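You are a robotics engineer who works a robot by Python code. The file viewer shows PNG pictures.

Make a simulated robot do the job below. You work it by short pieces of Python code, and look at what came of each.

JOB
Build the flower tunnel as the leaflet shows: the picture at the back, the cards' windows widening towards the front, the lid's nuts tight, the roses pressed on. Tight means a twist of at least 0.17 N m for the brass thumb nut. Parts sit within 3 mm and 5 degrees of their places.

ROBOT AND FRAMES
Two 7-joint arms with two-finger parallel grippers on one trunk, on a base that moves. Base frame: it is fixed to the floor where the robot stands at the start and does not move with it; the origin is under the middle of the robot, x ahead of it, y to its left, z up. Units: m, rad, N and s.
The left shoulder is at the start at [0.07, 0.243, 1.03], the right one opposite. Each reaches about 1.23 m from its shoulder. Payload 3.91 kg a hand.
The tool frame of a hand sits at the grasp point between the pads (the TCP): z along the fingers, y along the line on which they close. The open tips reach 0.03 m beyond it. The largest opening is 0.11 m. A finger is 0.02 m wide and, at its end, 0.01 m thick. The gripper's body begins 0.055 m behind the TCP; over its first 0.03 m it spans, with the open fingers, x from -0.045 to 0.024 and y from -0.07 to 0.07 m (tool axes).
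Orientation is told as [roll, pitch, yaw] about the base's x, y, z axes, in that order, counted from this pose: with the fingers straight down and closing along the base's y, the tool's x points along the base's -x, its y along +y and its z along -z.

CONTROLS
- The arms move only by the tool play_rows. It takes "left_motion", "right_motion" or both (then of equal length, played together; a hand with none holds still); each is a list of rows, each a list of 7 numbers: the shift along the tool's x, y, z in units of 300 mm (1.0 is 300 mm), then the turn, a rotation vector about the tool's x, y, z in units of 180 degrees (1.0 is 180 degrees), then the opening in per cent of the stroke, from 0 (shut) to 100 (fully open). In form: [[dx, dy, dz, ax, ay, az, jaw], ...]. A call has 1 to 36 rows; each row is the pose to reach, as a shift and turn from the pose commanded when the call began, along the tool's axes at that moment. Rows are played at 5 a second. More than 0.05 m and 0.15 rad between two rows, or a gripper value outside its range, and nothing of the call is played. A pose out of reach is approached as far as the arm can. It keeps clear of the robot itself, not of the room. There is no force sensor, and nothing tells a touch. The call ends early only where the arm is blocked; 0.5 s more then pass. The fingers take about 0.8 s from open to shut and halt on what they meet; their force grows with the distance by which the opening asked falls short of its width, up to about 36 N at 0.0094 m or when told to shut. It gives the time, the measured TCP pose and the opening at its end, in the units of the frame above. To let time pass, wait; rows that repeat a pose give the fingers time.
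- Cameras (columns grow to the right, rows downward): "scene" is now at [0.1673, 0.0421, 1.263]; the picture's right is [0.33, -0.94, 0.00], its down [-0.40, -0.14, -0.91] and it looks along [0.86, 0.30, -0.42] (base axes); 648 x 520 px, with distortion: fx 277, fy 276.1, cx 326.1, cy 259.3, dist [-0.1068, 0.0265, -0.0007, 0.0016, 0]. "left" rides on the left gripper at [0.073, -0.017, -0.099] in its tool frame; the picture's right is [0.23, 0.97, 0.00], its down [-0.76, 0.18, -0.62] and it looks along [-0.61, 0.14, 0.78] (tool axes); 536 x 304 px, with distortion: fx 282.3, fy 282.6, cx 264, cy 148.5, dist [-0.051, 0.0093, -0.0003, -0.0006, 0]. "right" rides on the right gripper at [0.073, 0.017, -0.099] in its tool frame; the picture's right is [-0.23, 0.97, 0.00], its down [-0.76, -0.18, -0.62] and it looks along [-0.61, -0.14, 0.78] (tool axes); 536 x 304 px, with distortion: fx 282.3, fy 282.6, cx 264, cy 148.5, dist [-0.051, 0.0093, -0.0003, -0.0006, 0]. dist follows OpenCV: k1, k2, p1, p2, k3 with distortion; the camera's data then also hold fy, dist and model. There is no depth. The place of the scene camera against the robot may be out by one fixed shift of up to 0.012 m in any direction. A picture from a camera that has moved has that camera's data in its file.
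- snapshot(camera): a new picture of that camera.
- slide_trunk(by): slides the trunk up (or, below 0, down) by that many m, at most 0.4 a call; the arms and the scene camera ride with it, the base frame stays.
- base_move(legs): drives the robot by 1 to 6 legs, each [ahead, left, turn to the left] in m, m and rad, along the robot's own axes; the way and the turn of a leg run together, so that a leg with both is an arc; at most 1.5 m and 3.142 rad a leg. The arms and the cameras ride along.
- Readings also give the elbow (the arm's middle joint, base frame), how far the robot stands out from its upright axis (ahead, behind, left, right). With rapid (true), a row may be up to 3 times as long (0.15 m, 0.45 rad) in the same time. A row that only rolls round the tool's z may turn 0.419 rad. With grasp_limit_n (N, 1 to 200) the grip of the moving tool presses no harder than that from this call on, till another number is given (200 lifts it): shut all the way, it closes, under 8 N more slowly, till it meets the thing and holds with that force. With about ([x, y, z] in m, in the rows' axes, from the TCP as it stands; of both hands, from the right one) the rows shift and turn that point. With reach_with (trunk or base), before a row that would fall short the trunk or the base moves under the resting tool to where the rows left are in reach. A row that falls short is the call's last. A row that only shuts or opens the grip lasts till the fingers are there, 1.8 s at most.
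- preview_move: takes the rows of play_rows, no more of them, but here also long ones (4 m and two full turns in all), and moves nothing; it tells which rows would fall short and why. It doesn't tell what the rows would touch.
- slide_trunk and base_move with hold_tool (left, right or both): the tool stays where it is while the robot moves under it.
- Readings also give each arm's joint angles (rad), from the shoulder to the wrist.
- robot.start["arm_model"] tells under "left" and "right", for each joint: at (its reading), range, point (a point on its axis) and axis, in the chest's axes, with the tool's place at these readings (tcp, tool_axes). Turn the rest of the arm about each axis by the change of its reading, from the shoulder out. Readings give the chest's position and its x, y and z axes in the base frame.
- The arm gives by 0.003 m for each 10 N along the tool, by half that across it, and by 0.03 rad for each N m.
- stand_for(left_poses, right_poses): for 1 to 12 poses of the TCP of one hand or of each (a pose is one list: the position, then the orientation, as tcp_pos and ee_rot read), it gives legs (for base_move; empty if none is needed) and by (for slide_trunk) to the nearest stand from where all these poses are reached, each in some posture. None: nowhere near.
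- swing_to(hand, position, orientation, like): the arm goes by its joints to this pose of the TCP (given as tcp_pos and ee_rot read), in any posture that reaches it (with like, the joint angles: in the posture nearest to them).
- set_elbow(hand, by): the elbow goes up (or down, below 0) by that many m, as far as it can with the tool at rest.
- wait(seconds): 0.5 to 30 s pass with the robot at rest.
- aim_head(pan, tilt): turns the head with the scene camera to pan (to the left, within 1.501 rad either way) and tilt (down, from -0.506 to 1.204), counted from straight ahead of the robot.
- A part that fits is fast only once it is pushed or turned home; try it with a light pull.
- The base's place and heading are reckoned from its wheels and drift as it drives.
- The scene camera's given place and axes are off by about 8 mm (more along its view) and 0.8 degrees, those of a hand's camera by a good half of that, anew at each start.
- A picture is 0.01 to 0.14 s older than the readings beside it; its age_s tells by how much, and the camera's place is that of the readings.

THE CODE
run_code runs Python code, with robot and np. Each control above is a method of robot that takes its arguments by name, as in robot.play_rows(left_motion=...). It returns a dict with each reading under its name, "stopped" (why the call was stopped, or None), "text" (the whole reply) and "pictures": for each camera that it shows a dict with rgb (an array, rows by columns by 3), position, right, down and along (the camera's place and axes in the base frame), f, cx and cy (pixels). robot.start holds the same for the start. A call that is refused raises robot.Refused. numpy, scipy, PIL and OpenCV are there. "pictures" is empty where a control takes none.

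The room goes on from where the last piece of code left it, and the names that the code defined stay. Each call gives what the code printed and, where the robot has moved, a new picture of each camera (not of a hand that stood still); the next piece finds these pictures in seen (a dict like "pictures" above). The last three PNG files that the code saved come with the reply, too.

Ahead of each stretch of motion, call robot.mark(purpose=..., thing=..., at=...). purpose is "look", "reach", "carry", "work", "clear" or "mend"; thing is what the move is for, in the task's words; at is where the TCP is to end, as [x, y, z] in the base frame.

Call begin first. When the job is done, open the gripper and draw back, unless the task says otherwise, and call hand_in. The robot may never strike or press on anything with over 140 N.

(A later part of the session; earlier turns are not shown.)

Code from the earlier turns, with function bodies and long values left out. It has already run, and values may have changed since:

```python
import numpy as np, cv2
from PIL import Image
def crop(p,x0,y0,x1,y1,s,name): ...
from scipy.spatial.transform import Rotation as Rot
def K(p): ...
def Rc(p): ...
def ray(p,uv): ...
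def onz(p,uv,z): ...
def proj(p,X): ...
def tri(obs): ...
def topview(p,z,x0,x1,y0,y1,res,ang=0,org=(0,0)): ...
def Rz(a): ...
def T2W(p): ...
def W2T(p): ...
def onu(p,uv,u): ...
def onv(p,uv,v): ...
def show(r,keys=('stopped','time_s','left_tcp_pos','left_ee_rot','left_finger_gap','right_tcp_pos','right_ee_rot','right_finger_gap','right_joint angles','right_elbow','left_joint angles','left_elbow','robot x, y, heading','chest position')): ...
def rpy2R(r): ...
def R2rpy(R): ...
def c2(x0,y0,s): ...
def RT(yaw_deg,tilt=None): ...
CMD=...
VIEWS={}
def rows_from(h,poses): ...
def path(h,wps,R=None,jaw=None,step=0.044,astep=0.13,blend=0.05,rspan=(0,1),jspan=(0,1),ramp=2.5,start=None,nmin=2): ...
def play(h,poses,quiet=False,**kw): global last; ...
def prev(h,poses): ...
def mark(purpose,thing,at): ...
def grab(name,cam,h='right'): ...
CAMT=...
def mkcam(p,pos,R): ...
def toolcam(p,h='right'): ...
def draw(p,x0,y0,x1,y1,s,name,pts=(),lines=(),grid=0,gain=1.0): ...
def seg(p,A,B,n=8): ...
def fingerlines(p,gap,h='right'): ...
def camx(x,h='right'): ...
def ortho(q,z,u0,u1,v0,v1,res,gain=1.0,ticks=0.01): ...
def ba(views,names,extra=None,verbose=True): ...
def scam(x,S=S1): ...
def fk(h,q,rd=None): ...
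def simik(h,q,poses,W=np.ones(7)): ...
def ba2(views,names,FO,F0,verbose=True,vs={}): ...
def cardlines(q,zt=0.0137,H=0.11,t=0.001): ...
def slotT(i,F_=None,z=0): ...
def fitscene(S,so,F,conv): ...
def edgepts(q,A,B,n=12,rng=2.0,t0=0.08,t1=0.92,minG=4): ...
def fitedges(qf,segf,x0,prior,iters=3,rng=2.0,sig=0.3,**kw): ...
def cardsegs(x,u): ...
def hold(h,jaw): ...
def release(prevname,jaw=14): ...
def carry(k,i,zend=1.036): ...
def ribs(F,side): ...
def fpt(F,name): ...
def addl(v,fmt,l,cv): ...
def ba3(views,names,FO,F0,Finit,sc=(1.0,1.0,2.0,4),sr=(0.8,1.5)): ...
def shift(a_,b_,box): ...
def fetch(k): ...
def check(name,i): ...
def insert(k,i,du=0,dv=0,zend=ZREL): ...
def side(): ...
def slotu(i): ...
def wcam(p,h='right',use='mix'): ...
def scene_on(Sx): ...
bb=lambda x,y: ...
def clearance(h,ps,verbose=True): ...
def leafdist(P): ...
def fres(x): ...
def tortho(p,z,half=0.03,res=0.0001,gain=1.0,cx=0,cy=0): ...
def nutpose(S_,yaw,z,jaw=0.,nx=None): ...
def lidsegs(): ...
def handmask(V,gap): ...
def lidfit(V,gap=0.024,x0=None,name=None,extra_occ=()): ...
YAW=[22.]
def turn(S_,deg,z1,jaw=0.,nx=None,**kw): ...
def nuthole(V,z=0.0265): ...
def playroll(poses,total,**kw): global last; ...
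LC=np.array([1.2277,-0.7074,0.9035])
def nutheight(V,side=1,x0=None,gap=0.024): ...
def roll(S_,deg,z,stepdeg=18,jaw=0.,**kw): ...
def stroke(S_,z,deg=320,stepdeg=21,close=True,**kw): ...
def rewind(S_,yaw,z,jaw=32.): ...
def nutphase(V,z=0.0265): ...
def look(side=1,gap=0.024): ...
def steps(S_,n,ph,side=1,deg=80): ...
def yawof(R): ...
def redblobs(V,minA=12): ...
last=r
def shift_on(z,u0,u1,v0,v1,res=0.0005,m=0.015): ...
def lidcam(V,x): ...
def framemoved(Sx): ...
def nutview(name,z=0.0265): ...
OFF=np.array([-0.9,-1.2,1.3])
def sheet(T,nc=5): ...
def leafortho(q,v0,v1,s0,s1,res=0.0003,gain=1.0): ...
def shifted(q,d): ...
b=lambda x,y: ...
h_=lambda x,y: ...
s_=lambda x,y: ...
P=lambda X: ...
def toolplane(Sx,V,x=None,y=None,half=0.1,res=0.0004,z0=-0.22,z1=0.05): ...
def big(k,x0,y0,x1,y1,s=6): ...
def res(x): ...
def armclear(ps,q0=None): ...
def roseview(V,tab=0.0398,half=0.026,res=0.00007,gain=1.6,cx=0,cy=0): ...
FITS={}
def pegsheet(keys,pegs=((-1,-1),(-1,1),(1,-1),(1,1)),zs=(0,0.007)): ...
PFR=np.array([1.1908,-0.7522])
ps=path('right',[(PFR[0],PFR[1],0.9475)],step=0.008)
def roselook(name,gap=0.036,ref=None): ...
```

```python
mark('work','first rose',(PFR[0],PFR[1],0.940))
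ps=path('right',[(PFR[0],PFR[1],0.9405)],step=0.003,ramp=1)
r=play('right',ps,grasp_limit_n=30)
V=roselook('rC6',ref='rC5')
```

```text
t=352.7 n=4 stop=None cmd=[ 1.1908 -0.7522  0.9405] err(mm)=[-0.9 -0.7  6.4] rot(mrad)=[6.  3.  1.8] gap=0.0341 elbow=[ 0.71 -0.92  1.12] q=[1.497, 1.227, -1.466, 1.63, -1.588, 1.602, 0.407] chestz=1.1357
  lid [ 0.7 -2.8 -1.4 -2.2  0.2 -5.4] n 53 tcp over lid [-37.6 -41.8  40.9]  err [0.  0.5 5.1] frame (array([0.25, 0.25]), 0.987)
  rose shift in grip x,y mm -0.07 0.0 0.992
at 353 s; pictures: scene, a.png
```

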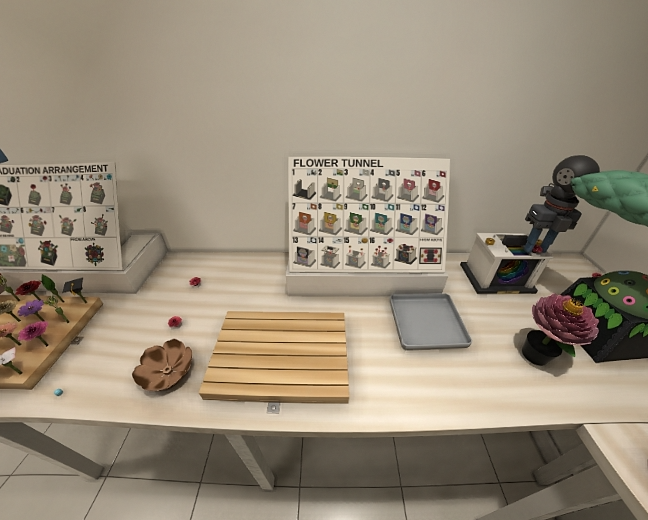

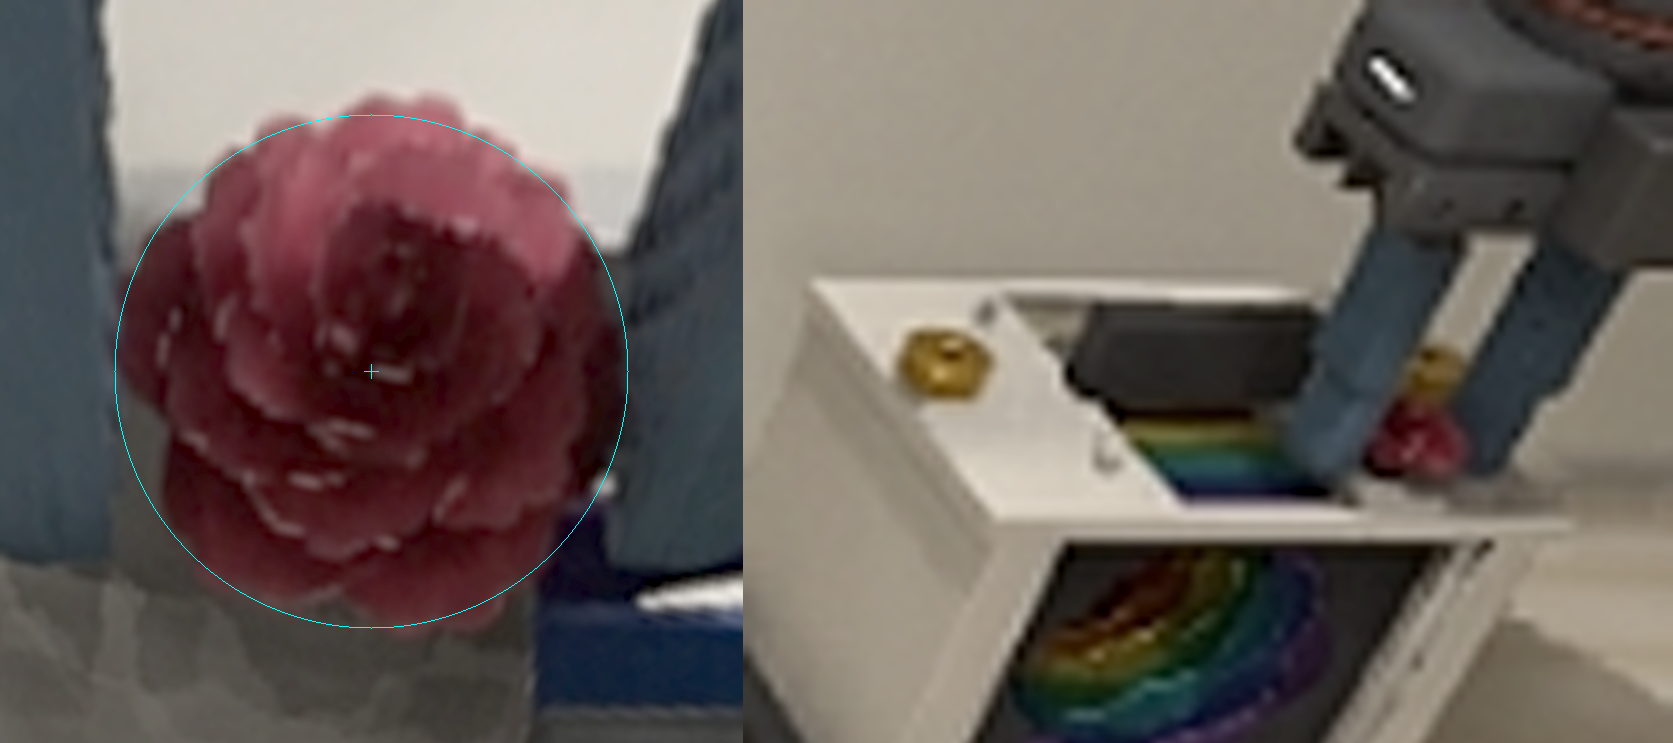

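```python
ps=path('right',[(PFR[0],PFR[1],0.9365)],step=0.002,ramp=1)
r=play('right',ps)
V=roselook('rC7',ref='rC6')
```

```text
t=353.7 n=4 stop=None cmd=[ 1.1908 -0.7522  0.9365] err(mm)=[-0.9 -0.6 10.3] rot(mrad)=[4.  1.  1.8] gap=0.0341 elbow=[ 0.71 -0.92  1.12] q=[1.496, 1.227, -1.466, 1.628, -1.59, 1.6, 0.405] chestz=1.1348
  lid [ 1.4 -3.  -3.3 11.4  0.3 -2.9] n 43 tcp over lid [-38.3 -41.5  40.8]  err [-0.   0.6  9. ] frame (array([0.  , 0.25]), 0.986)
  rose shift in grip x,y mm 0.0 0.0 0.997
at 354 s; pictures: scene, a.png
```

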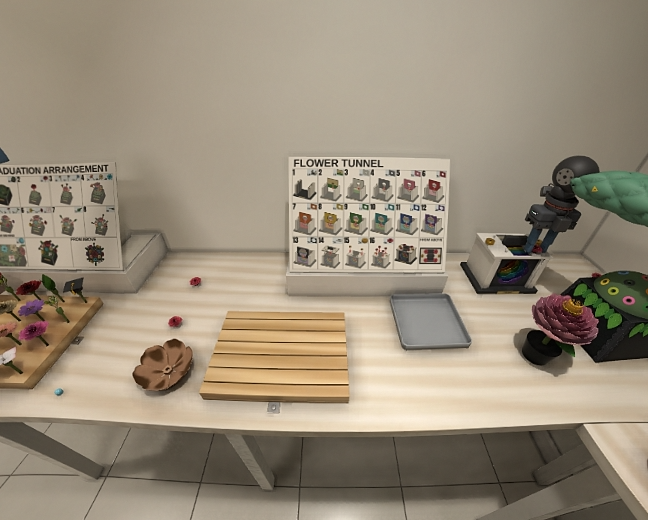

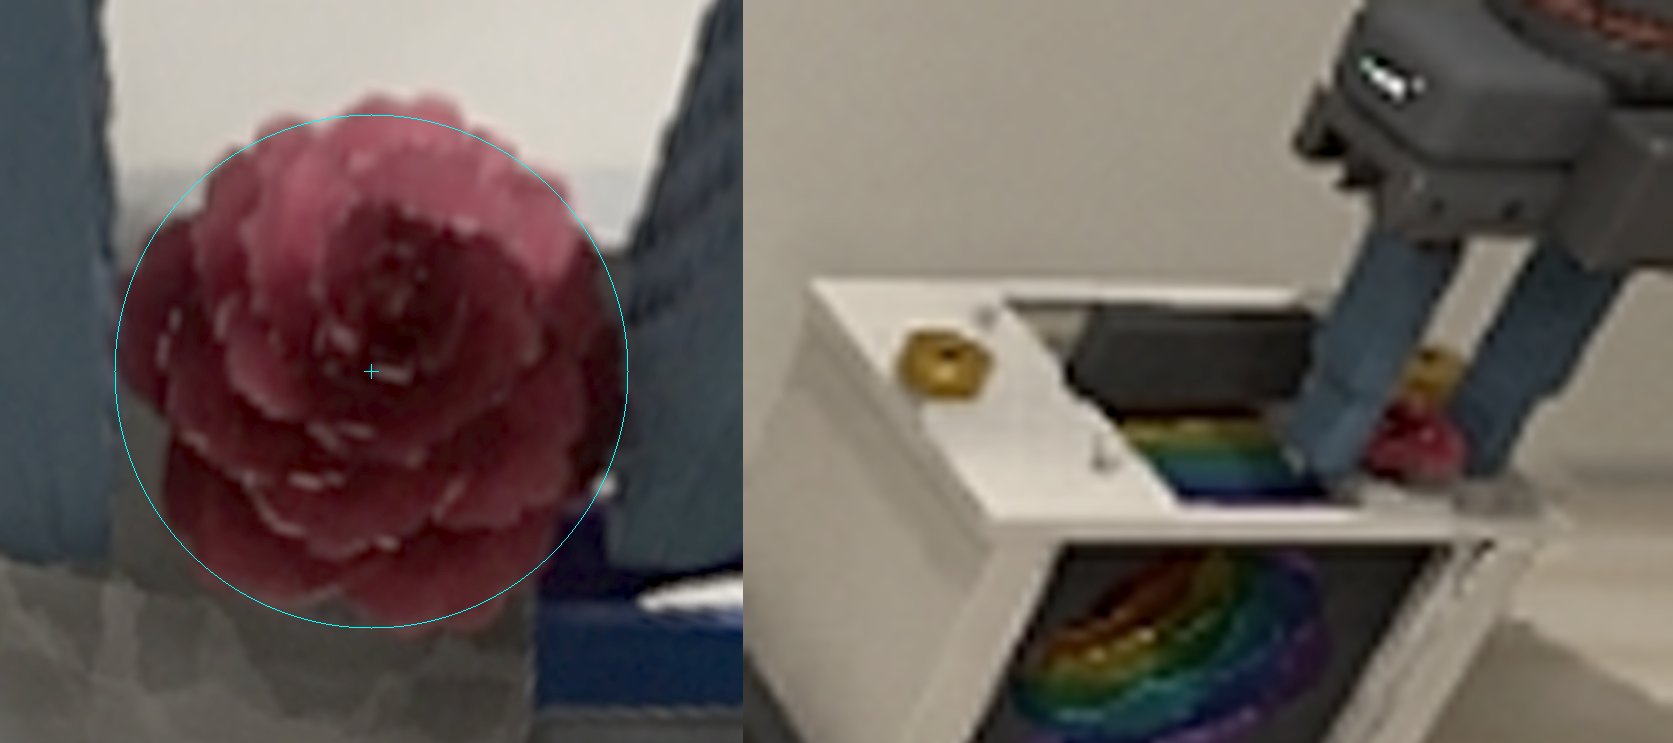

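```python
ps=path('right',[(PFR[0],PFR[1],0.9475)],step=0.004,ramp=1)
r=play('right',ps)
V=roselook('rC8',ref='rC6')
def lidshift(Va,Vb,boxes=((20,70,80,125),(100,55,190,110),(300,5,365,65))):
    g=lambda p:cv2.resize(cv2.cvtColor(p['rgb'],cv2.COLOR_RGB2GRAY),None,fx=8,fy=8,interpolation=cv2.INTER_CUBIC)
    a_,b_=g(Va),g(Vb);o=[]
    for x0,y0,x1,y1 in boxes:
        sc=cv2.matchTemplate(b_[8*(y0-5):8*(y1+5),8*(x0-5):8*(x1+5)],a_[8*y0:8*y1,8*x0:8*x1],cv2.TM_CCOEFF_NORMED);_,mx,_,loc=cv2.minMaxLoc(sc);o.append(tuple(np.array(loc)/8-5))
    return np.array(o)
for k in ('rC5','rC7','rC8'): print(k,lidshift(VIEWS['rC6'],VIEWS[k]).tolist())
```

```text
t=354.7 n=4 stop=None cmd=[ 1.1908 -0.7522  0.9475] err(mm)=[-0.4 -0.9 -0.6] rot(mrad)=[5.  6.  0.8] gap=0.0341 elbow=[ 0.71 -0.92  1.13] q=[1.497, 1.227, -1.463, 1.63, -1.587, 1.607, 0.405] chestz=1.1351
  lid [ 0.8 -2.9  2.1 -2.7 -0.  -4.9] n 51 tcp over lid [-37.5 -41.8  41. ]  err [ 0.5  0.3 -1.9] frame (array([0.25, 0.  ]), 0.99)
  rose shift in grip x,y mm 0.0 0.0 0.996
rC5 [[1.0, -0.75], [0.75, -1.0], [-2.25, -0.25]]
rC7 [[-0.125, 0.125], [0.0, 0.0], [0.0, 0.0]]
rC8 [[0.0, 0.375], [-0.125, 0.375], [0.0, 0.125]]
at 355 s; pictures: scene, a.png
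```

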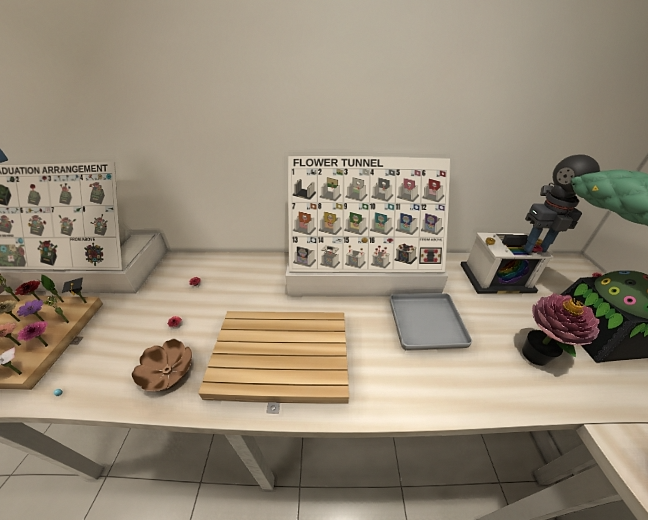

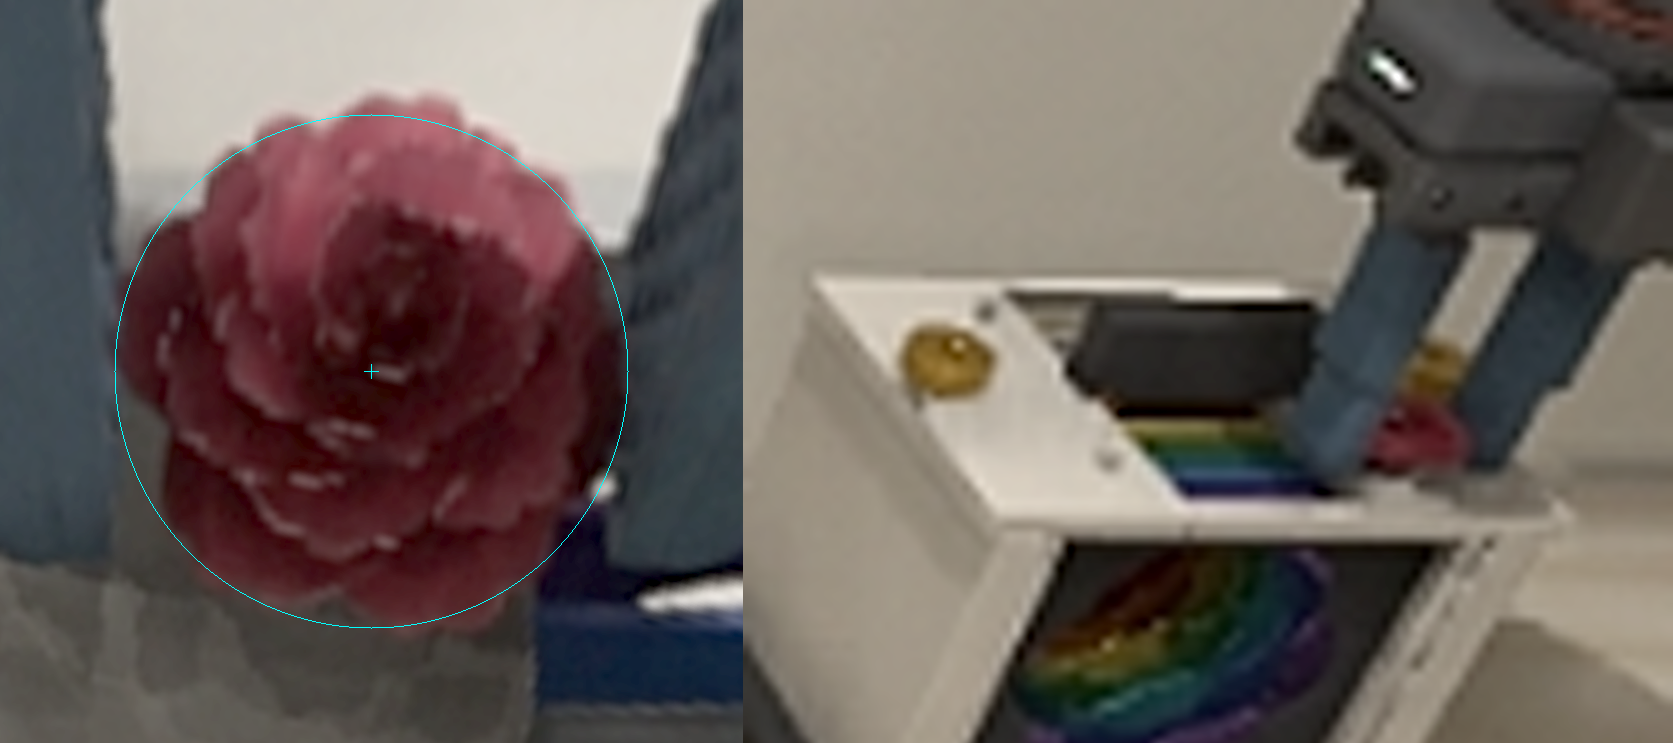

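```python
r=play('right',[(T2W([PFR[0],PFR[1],0.9492]),RT(-180),0.)])
V=roselook('rC9',ref='rC6')
print(lidshift(VIEWS['rC6'],V).tolist())
```

```text
t=355.4 n=1 stop=None cmd=[ 1.1908 -0.7522  0.9492] err(mm)=[-1.4 -0.4  1.9] rot(mrad)=[3.  2.  1.8] gap=0.0341 elbow=[ 0.71 -0.92  1.13] q=[1.499, 1.229, -1.461, 1.634, -1.59, 1.611, 0.407] chestz=1.1354
  lid [ 0.3 -2.1  2.  -1.5 -0.3 -2.9] n 47 tcp over lid [-37.4 -42.4  44. ]  err [-0.5  0.8  0.6] frame (array([0., 0.]), 0.989)
  rose shift in grip x,y mm 0.07 0.0 0.986
[[2.375, -1.625], [1.875, -2.25], [-3.0, -1.375]]
at 355 s; pictures: scene, right, a.png
```

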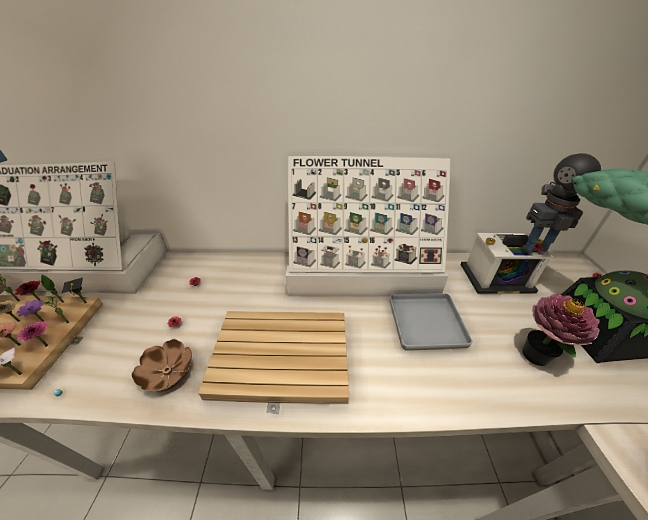

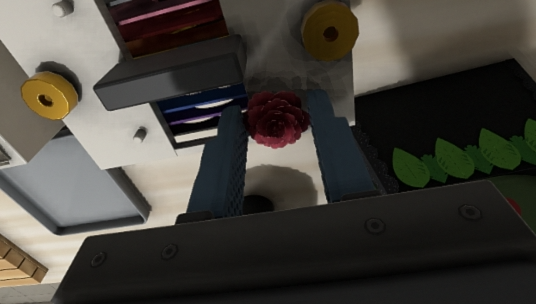

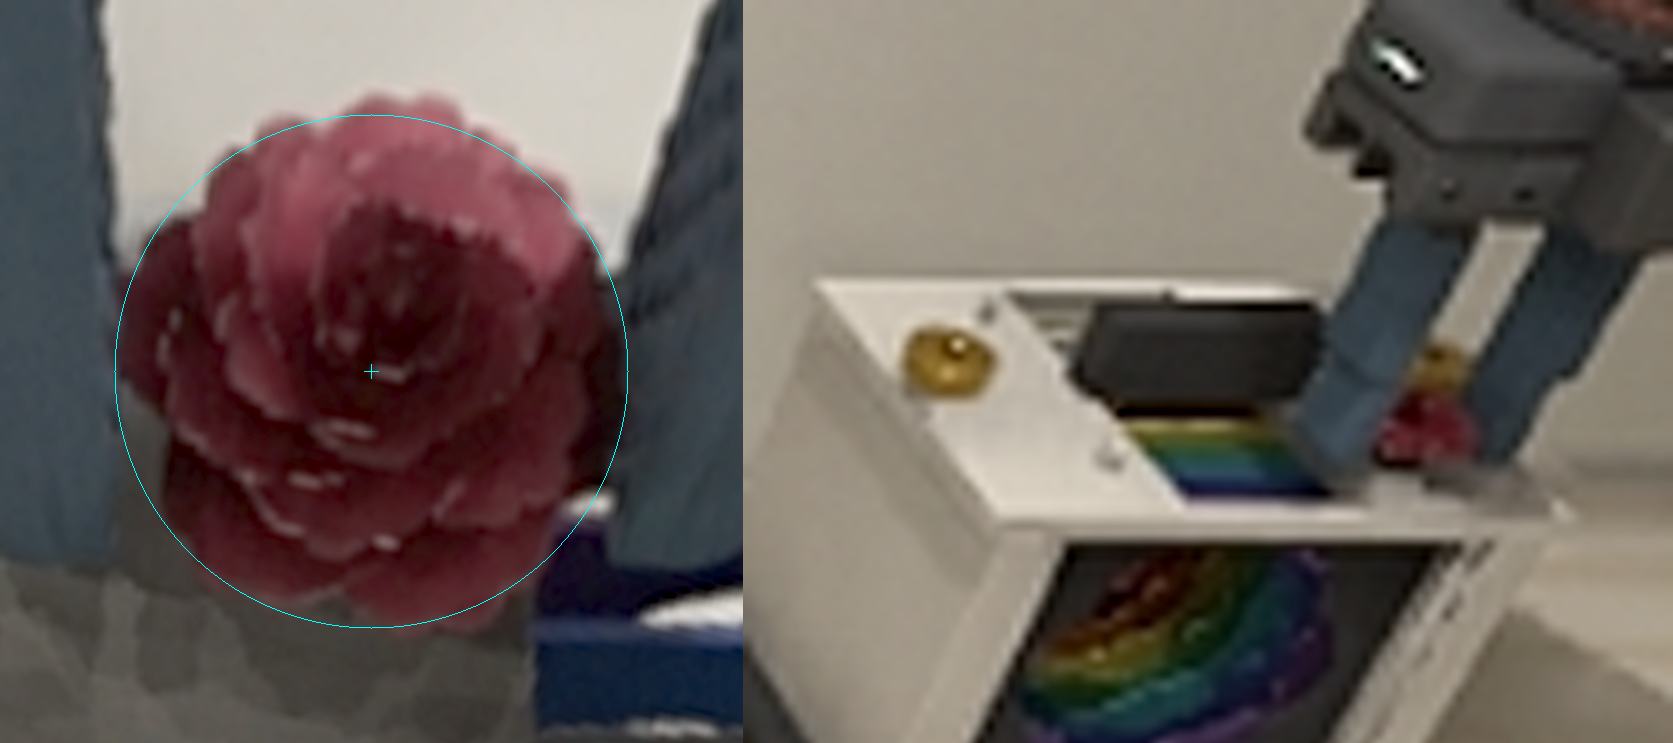

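```python
mark('work','first rose',(PFR[0],PFR[1],0.940))
ref=lidshift(VIEWS['rC6'],VIEWS['rC9']);sp=lambda s:(s[0,0]-s[2,0])
for i,zc in enumerate((0.9475,0.9462,0.9450,0.9438,0.9424,0.9405)):
    r=play('right',[(T2W([PFR[0],PFR[1],zc]),RT(-180),0.)],quiet=True)
    V=grab('rC10_%d'%i,'right');s=lidshift(VIEWS['rC6'],V);h_=sp(s)/sp(ref)*3.1
    print(zc,'read z %.4f'%r['right_tcp_pos'][2],'above stop %.2f'%h_,'push mm %.1f'%((40.9+h_+904.6)-zc*1e3),s.tolist())
```

```text
0.9475 read z 0.9478 above stop 2.09 push mm 0.1 [[1.375, -0.75], [1.125, -1.375], [-2.25, -1.125]]
0.9462 read z 0.9478 above stop 1.15 push mm 0.5 [[0.375, 0.25], [0.25, -0.25], [-1.625, -0.5]]
0.945 read z 0.9472 above stop 0.14 push mm 0.6 [[0.125, 0.625], [0.125, 0.25], [-0.125, -0.25]]
0.9438 read z 0.9472 above stop 0.14 push mm 1.8 [[0.125, 0.625], [0.125, 0.25], [-0.125, -0.25]]
0.9424 read z 0.9472 above stop 0.14 push mm 3.2 [[0.125, 0.375], [0.125, 0.125], [-0.125, -0.125]]
0.9405 read z 0.9471 above stop 0.14 push mm 5.1 [[0.125, 0.375], [0.125, 0.125], [-0.125, -0.25]]
at 358 s; pictures: scene, right
```

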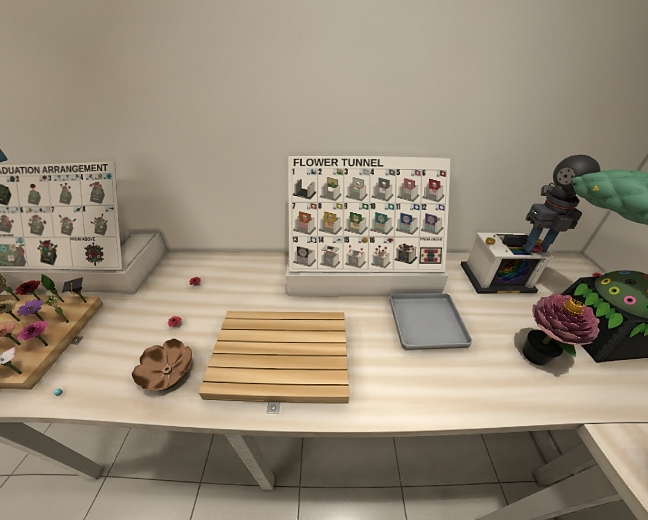

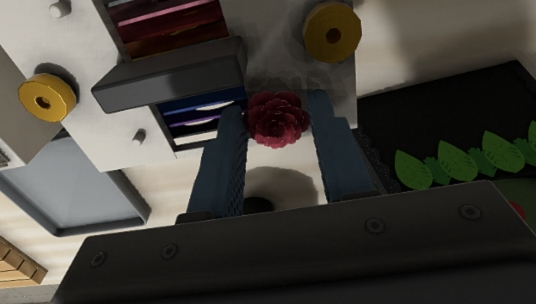

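```python
r=play('right',path('right',[(PFR[0],PFR[1],0.932)],step=0.003,ramp=1),grasp_limit_n=36)
V=roselook('rC11',ref='rC6');s=lidshift(VIEWS['rC6'],V);print('above stop %.2f'%(sp(s)/sp(ref)*3.1),s.tolist())
```

```text
t=358.7 n=4 stop=None cmd=[ 1.1908 -0.7522  0.932 ] err(mm)=[-0.6 -0.3 15.1] rot(mrad)=[ 2.  -3.   0.8] gap=0.0341 elbow=[ 0.71 -0.92  1.13] q=[1.517, 1.229, -1.492, 1.628, -1.587, 1.59, 0.405] chestz=1.1352
  lid [ 0.4 -1.   1.6 -0.1  0.1  0.2] n 12 tcp over lid [-37.2 -43.3  33.8]  err [ 0.3  0.9 13.8] frame (array([0.25, 0.25]), 0.987)
  rose shift in grip x,y mm 0.0 0.0 0.994
above stop 0.14 [[0.0, 0.625], [0.0, 0.125], [-0.25, -0.5]]
at 359 s; pictures: scene, a.png
```

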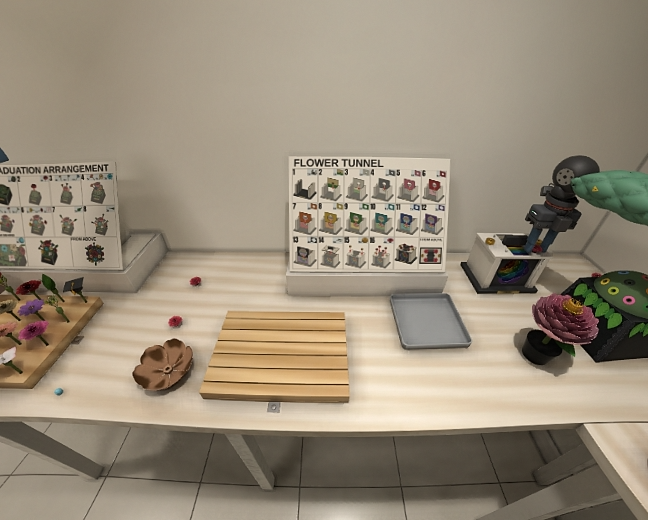

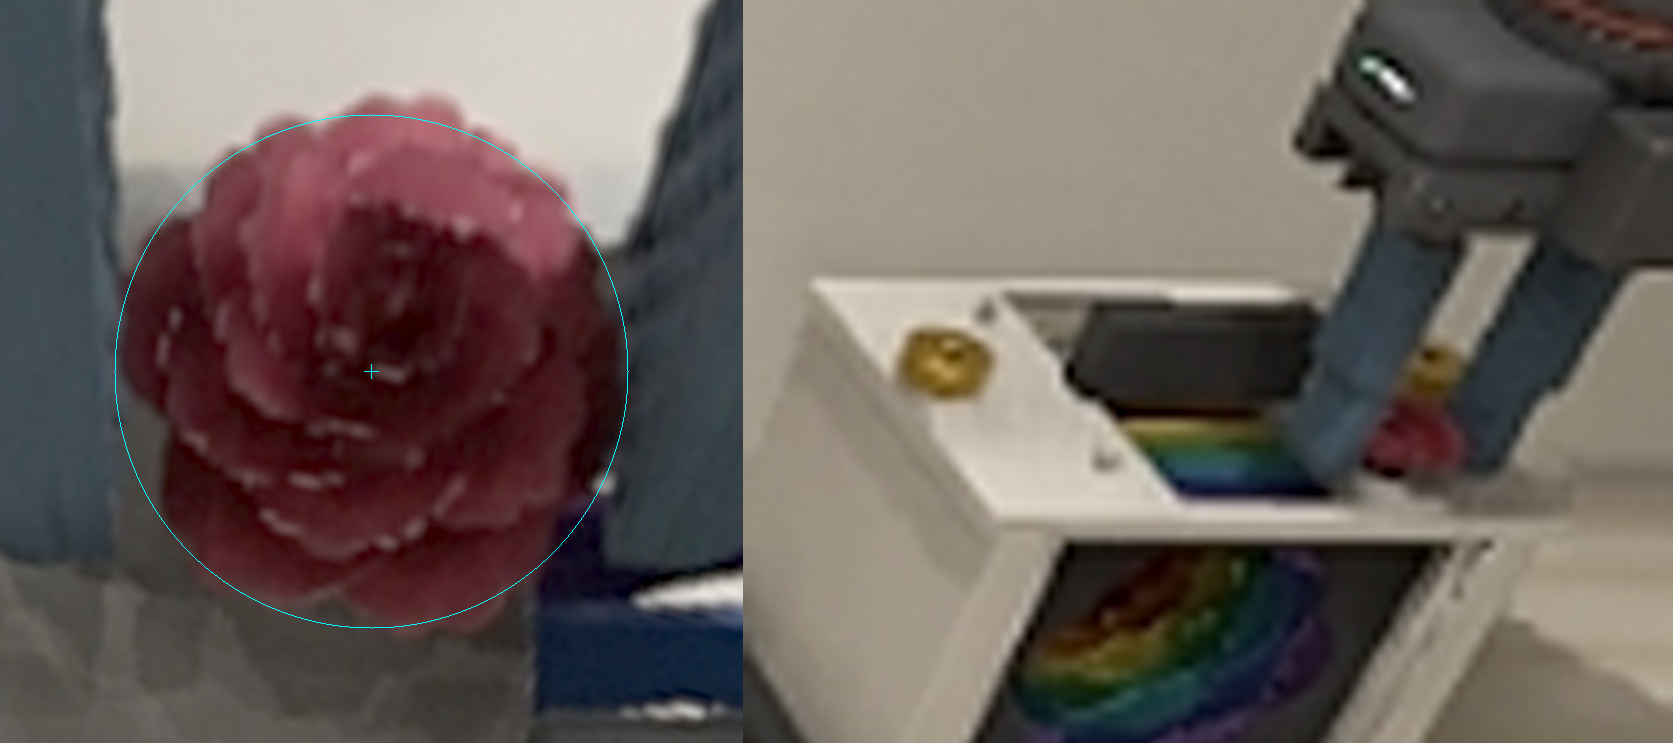

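```python
r=play('right',path('right',[(PFR[0],PFR[1],0.9470)],step=0.005,ramp=1))
V=roselook('rC12',ref='rC6');s=lidshift(VIEWS['rC6'],V);print('above stop %.2f'%(sp(s)/sp(ref)*3.1),s.tolist())
G=np.array([0,0,0.0304])
def Rt_(tilt): return Rot.from_rotvec([0,-np.radians(tilt),0]).as_matrix()   # top of the hand leans to the camera side
def vp(P,yaw,tilt):
    Rv=RT(yaw);R=Rv@Rt_(tilt);return W2T(T2W(P)+Rv@G-R@G),R
RD=np.array([1.2205,-1.0575])
t_h,R_h=vp([*RD,0.868],-90,8);t_u,_=vp([*RD,0.975],-90,8);t_g,_=vp([*RD,0.8142],-90,8)
print(t_h,W2T(R_h@[0,0,-1]))
psD=path('right',[(PFR[0],PFR[1],0.985),(t_u[0],t_u[1]+0.01,0.985),t_h],R=R_h,jaw=44,blend=[0.02,0.07],rspan=(0.08,0.8),start=(CMD['right'][0],CMD['right'][1],44.),step=0.04)
print(np.array([[*W2T(p[0])] for p in psD]).round(3))
A=armclear(psD+path('right',[t_g],start=psD[-1]));print(A[[0,4,8,-4,-1]].round(3),A[:,:3].min(0))
```

```text
t=359.7 n=4 stop=None cmd=[ 1.1908 -0.7522  0.947 ] err(mm)=[-0.4 -0.5  0.2] rot(mrad)=[4.  3.  1.8] gap=0.0341 elbow=[ 0.71 -0.92  1.12] q=[1.518, 1.23, -1.489, 1.634, -1.583, 1.6, 0.407] chestz=1.1333
  lid [ 0.9 -2.6  2.  -2.5  0.4 -3.4] n 51 tcp over lid [-37.5 -41.8  41. ]  err [ 0.5  0.7 -1.1] frame (array([-0.25,  0.  ]), 0.992)
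  rose shift in grip x,y mm 0.0 0.0 0.994
above stop 0.07 [[0.0, 0.5], [0.0, 0.25], [-0.125, 0.0]]
[ 1.2205 -1.0533  0.8677] [-0.      0.1392  0.9903]
[[ 1.191 -0.752  0.952]
 [ 1.191 -0.752  0.966]
 [ 1.192 -0.764  0.984]
 [ 1.194 -0.788  0.985]
 [ 1.197 -0.811  0.985]
 [ 1.199 -0.835  0.985]
 [ 1.202 -0.859  0.985]
 [ 1.204 -0.882  0.985]
 [ 1.206 -0.906  0.985]
 [ 1.209 -0.929  0.985]
 [ 1.211 -0.953  0.985]
 [ 1.214 -0.976  0.985]
 [ 1.216 -1.     0.982]
 [ 1.218 -1.021  0.972]
 [ 1.22  -1.037  0.955]
 [ 1.22  -1.046  0.934]
 [ 1.221 -1.05   0.91 ]
 [ 1.221 -1.052  0.887]
 [ 1.221 -1.053  0.872]
 [ 1.221 -1.053  0.868]]
[[ 0.137  0.138  0.114  0.719 -0.918  1.124  1.191 -0.752  1.142]
 [ 0.151  0.17   0.112  0.714 -0.92   1.134  1.2   -0.807  1.175]
 [ 0.147  0.192  0.112  0.714 -0.92   1.136  1.212 -0.892  1.174]
 [ 0.081  0.179  0.043  0.736 -0.908  1.107  1.221 -1.026  1.061]
 [ 0.041  0.158  0.042  0.743 -0.903  1.087  1.221 -1.027  1.002]] [0.0414 0.1376 0.0421]
at 360 s; pictures: scene, a.png
```

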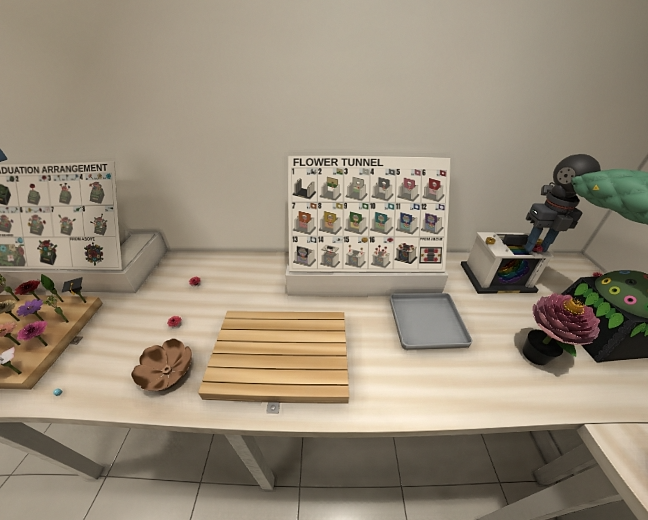

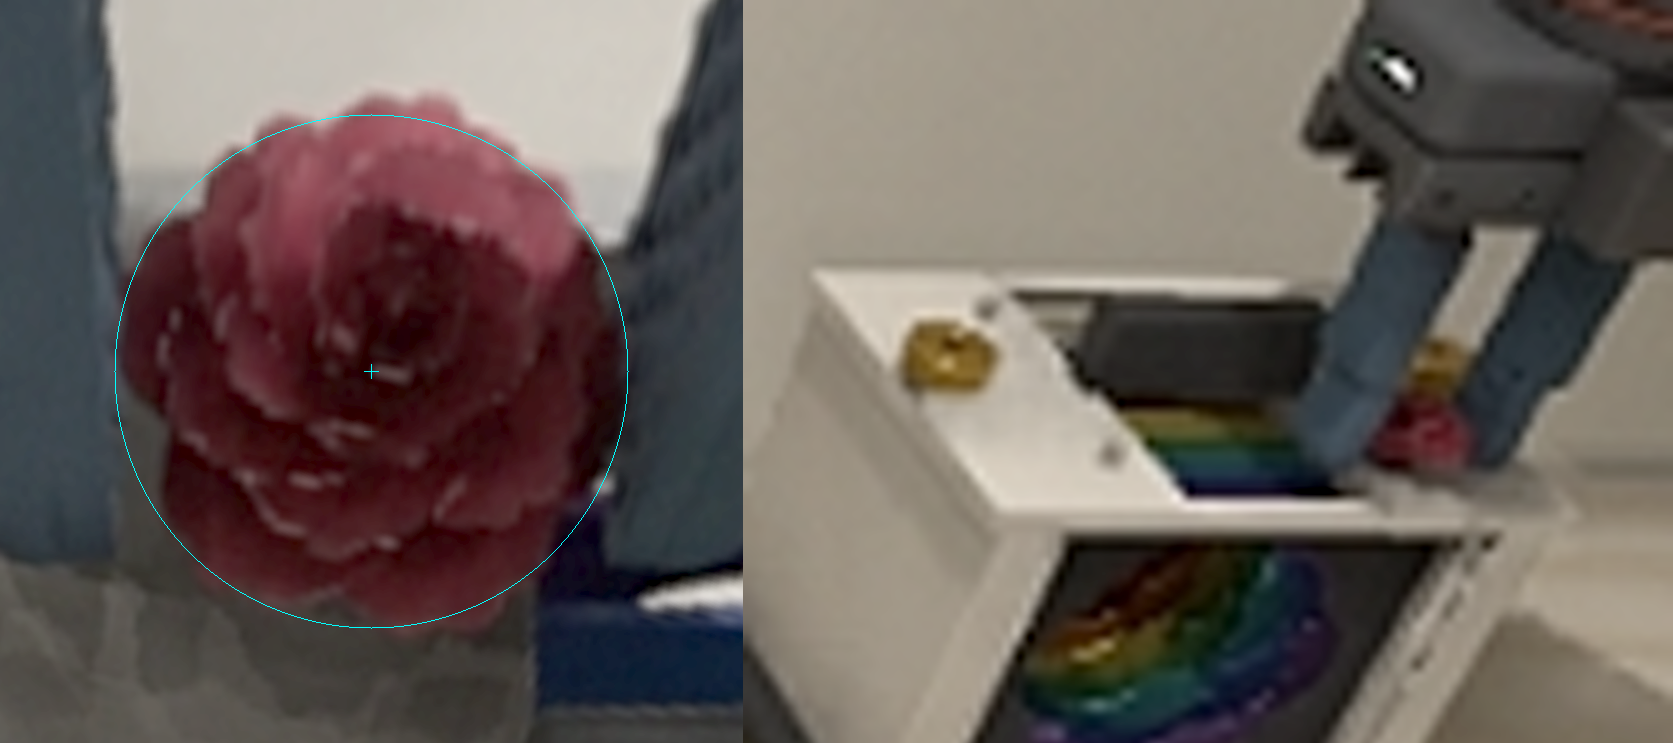

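```python
mark('clear','first rose',(PFR[0],PFR[1],0.985))
r=play('right',hold('right',44),quiet=True)
V=grab('rC13','right');s=lidshift(VIEWS['rC6'],V);print('hand above stop after opening %.2f'%(sp(s)/sp(ref)*3.1))
Image.fromarray(roseview(V)).save('b.png')
mark('reach','second rose',t_g)
r=play('right',psD);YAW[0]=-90
V=grab('rD1','right');q=wcam(V)
print(armclear(hold('right',44)).round(3))
def roseortho(q,C,zb=0.774,half=0.026,res=0.00007,gain=1.5):
    ims=[]
    for h_,rr in ((0.0094,(0.018,)),(0.0186,(0.002,0.0055))):
        B=ortho(q,zb+h_,C[0]-half,C[0]+half,C[1]-half,C[1]+half,res,gain=gain,ticks=0);n=B.shape[0]//2
        for r_ in rr: cv2.circle(B,(n,n),int(r_/res),(0,255,255),1)
        cv2.drawMarker(B,(n,n),(0,255,255),cv2.MARKER_CROSS,14,1);ims.append(B)
    return np.hstack(ims)
Image.fromarray(np.vstack([roseortho(q,RD),roseortho(wcam(VIEWS['rC1']),(1.1703,-0.8502))])).save('a.png')
```

```text
hand above stop after opening 1.73
t=365.5 n=20 stop=None cmd=[ 1.2205 -1.0533  0.8677] err(mm)=[ 0.4 -1.5  0.6] rot(mrad)=[-3.4  3.  -0.4] gap=0.0486 elbow=[ 0.73 -0.91  1.11] q=[1.454, 1.19, -1.538, 1.021, -1.709, 1.456, -1.723] chestz=1.1323
[[ 0.076  0.177  0.042  0.736 -0.909  1.102  1.221 -1.027  1.056]]
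at 366 s; pictures: scene, right, b.png, a.png
```

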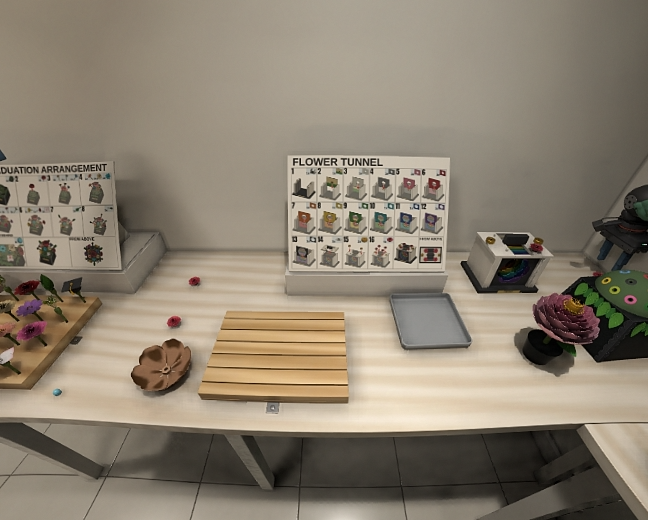

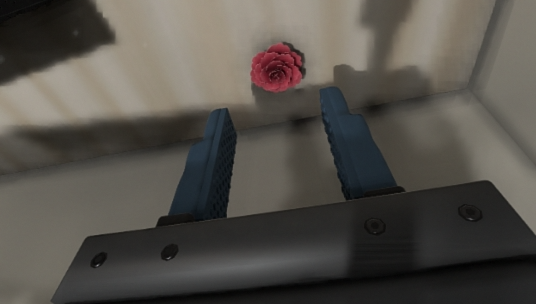

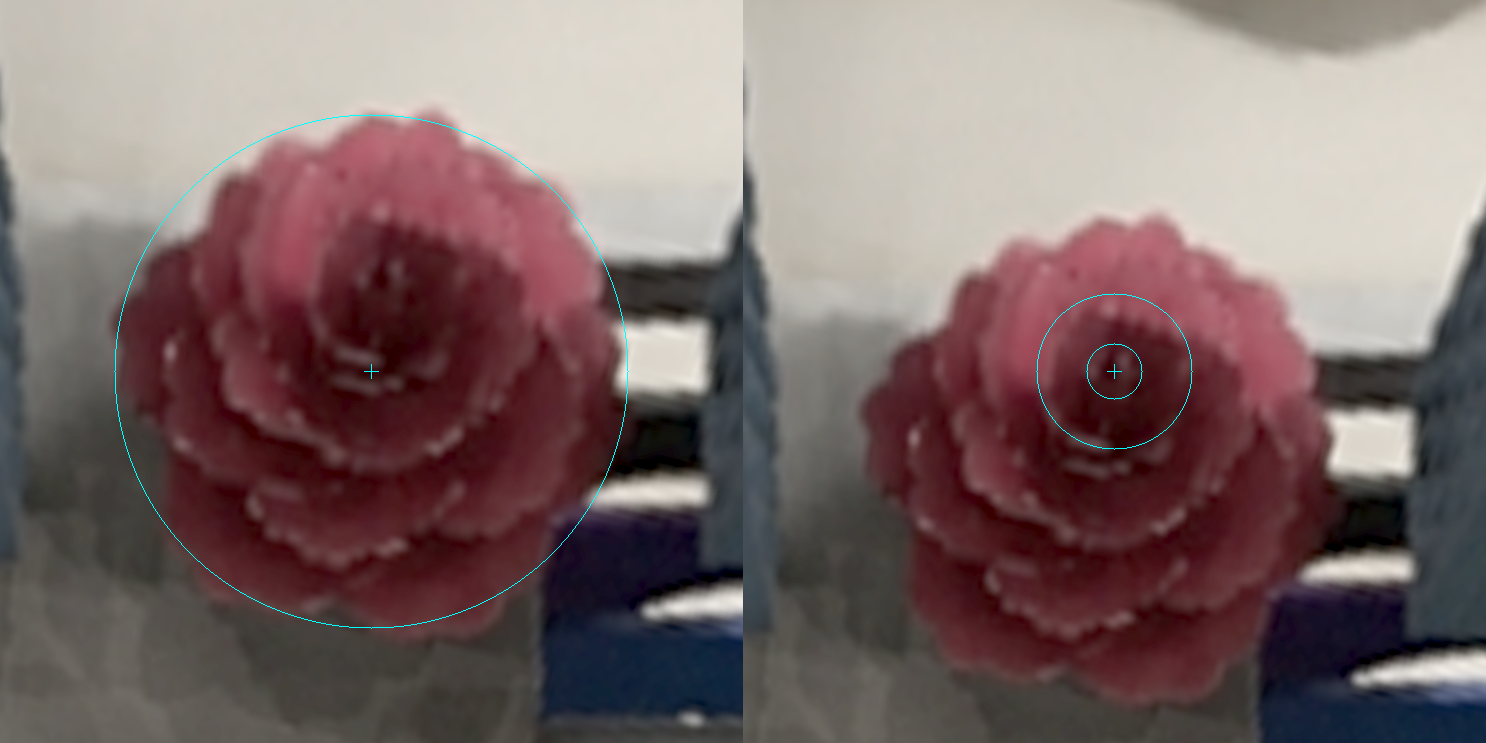

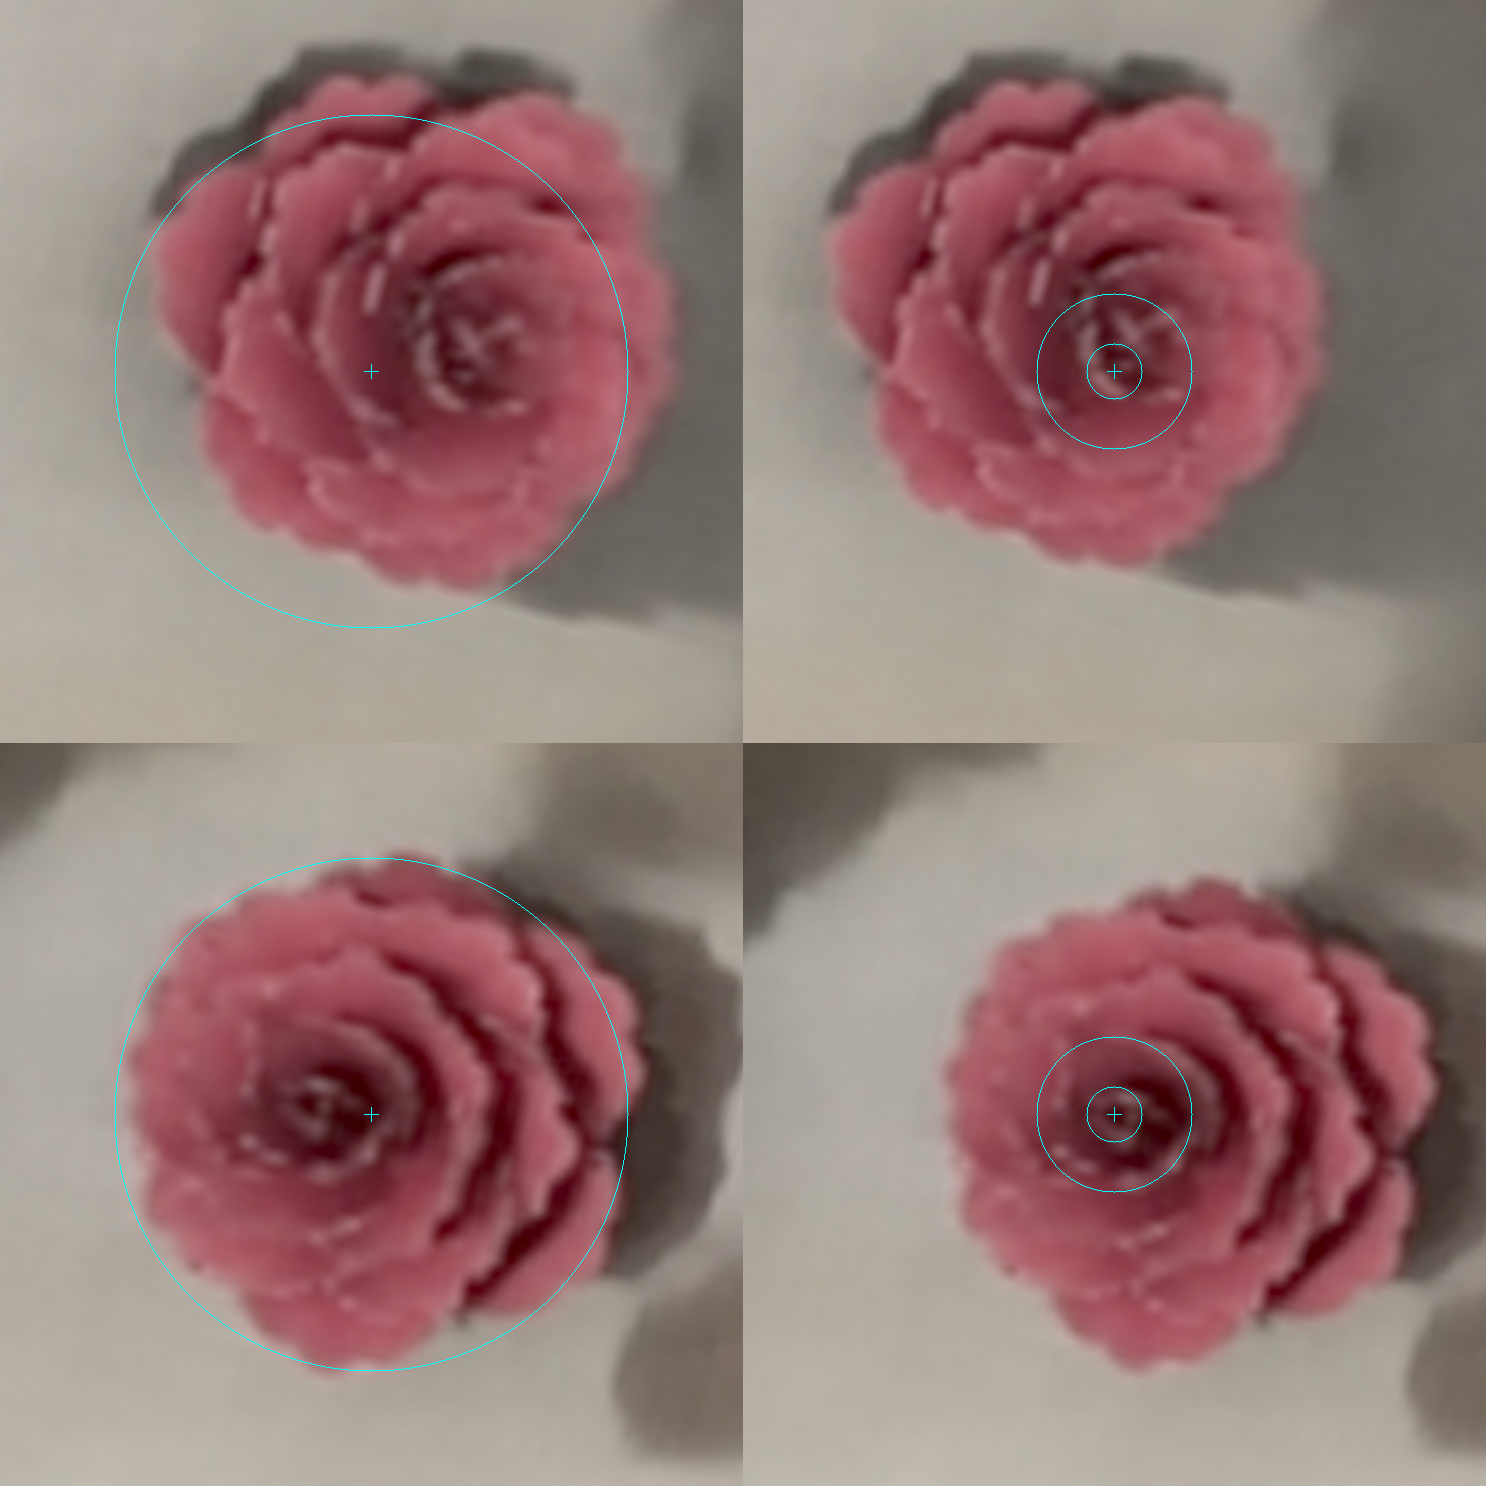

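```python
RD=np.array([1.2228,-1.0592])
t1,_=vp([*RD,0.842],-90,8);t_g,_=vp([*RD,0.8145],-90,8)
r=play('right',path('right',[t1,t_g],step=0.018,blend=0.01))
V=grab('rD2','right')
TILT=[8]
def vcam(V,tilt):
    Ry=Rt_(tilt);return mkcam(V,G-Ry@G+Ry@CAMT['right'][0],Ry@CAMT['right'][1])
def vortho(V,z,tilt,half,res,gain):
    q=vcam(V,tilt);xs=np.arange(-half,half+1e-9,res);ys=np.arange(half,-half-1e-9,-res);Y,X=np.meshgrid(ys,xs)
    W=np.stack([X,Y,np.full_like(X,z)],-1).reshape(-1,3);Xc=(W-q['position'])@Rc(q);x=Xc[:,0]/Xc[:,2];y=Xc[:,1]/Xc[:,2];r2=x*x+y*y
    k1,k2,p1,p2,k3=q['dist'];f=1+k1*r2+k2*r2*r2
    mx=(x*f+2*p1*x*y+p2*(r2+2*x*x))*q['f']+q['cx'];my=(y*f+p1*(r2+2*y*y)+2*p2*x*y)*q['fy']+q['cy']
    im=cv2.remap(q['rgb'],mx.reshape(X.shape).astype(np.float32),my.reshape(X.shape).astype(np.float32),cv2.INTER_CUBIC)
    im=np.ascontiguousarray((255*(im/255.)**(1/gain)).astype(np.uint8));n=im.shape[0]//2;cv2.drawMarker(im,(n,n),(0,255,255),cv2.MARKER_CROSS,14,1);return im
def roseview(V,tab=0.0398,half=0.026,res=0.00007,gain=1.6,tilt=None):
    ims=[];tilt=V.setdefault('tilt',TILT[0]) if tilt is None else tilt
    for h_,rr in ((0.0094,(0.018,)),(0.0186,(0.002,0.0055))):
        B=vortho(V,tab-h_,tilt,half,res,gain);n=B.shape[0]//2
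        for r_ in rr: cv2.circle(B,(n,n),int(r_/res),(0,255,255),1)
        ims.append(B)
    return np.hstack(ims)
for k in VIEWS:
    if k.startswith('rC'): VIEWS[k]['tilt']=0
Image.fromarray(np.vstack([roseview(V,tab=0.0405),roseview(VIEWS['rC3'])])).save('a.png')
print(armclear(hold('right',44)).round(3))
```

```text
t=367.1 n=6 stop=None cmd=[ 1.2228 -1.055   0.8142] err(mm)=[-0.1 -1.   1.3] rot(mrad)=[-2.4  3.  -0.4] gap=0.0486 elbow=[ 0.74 -0.9   1.09] q=[1.4, 1.166, -1.573, 0.983, -1.681, 1.372, -1.726] chestz=1.1353
[[ 0.042  0.159  0.04   0.746 -0.903  1.088  1.223 -1.029  1.002]]
at 367 s; pictures: scene, right, a.png
```

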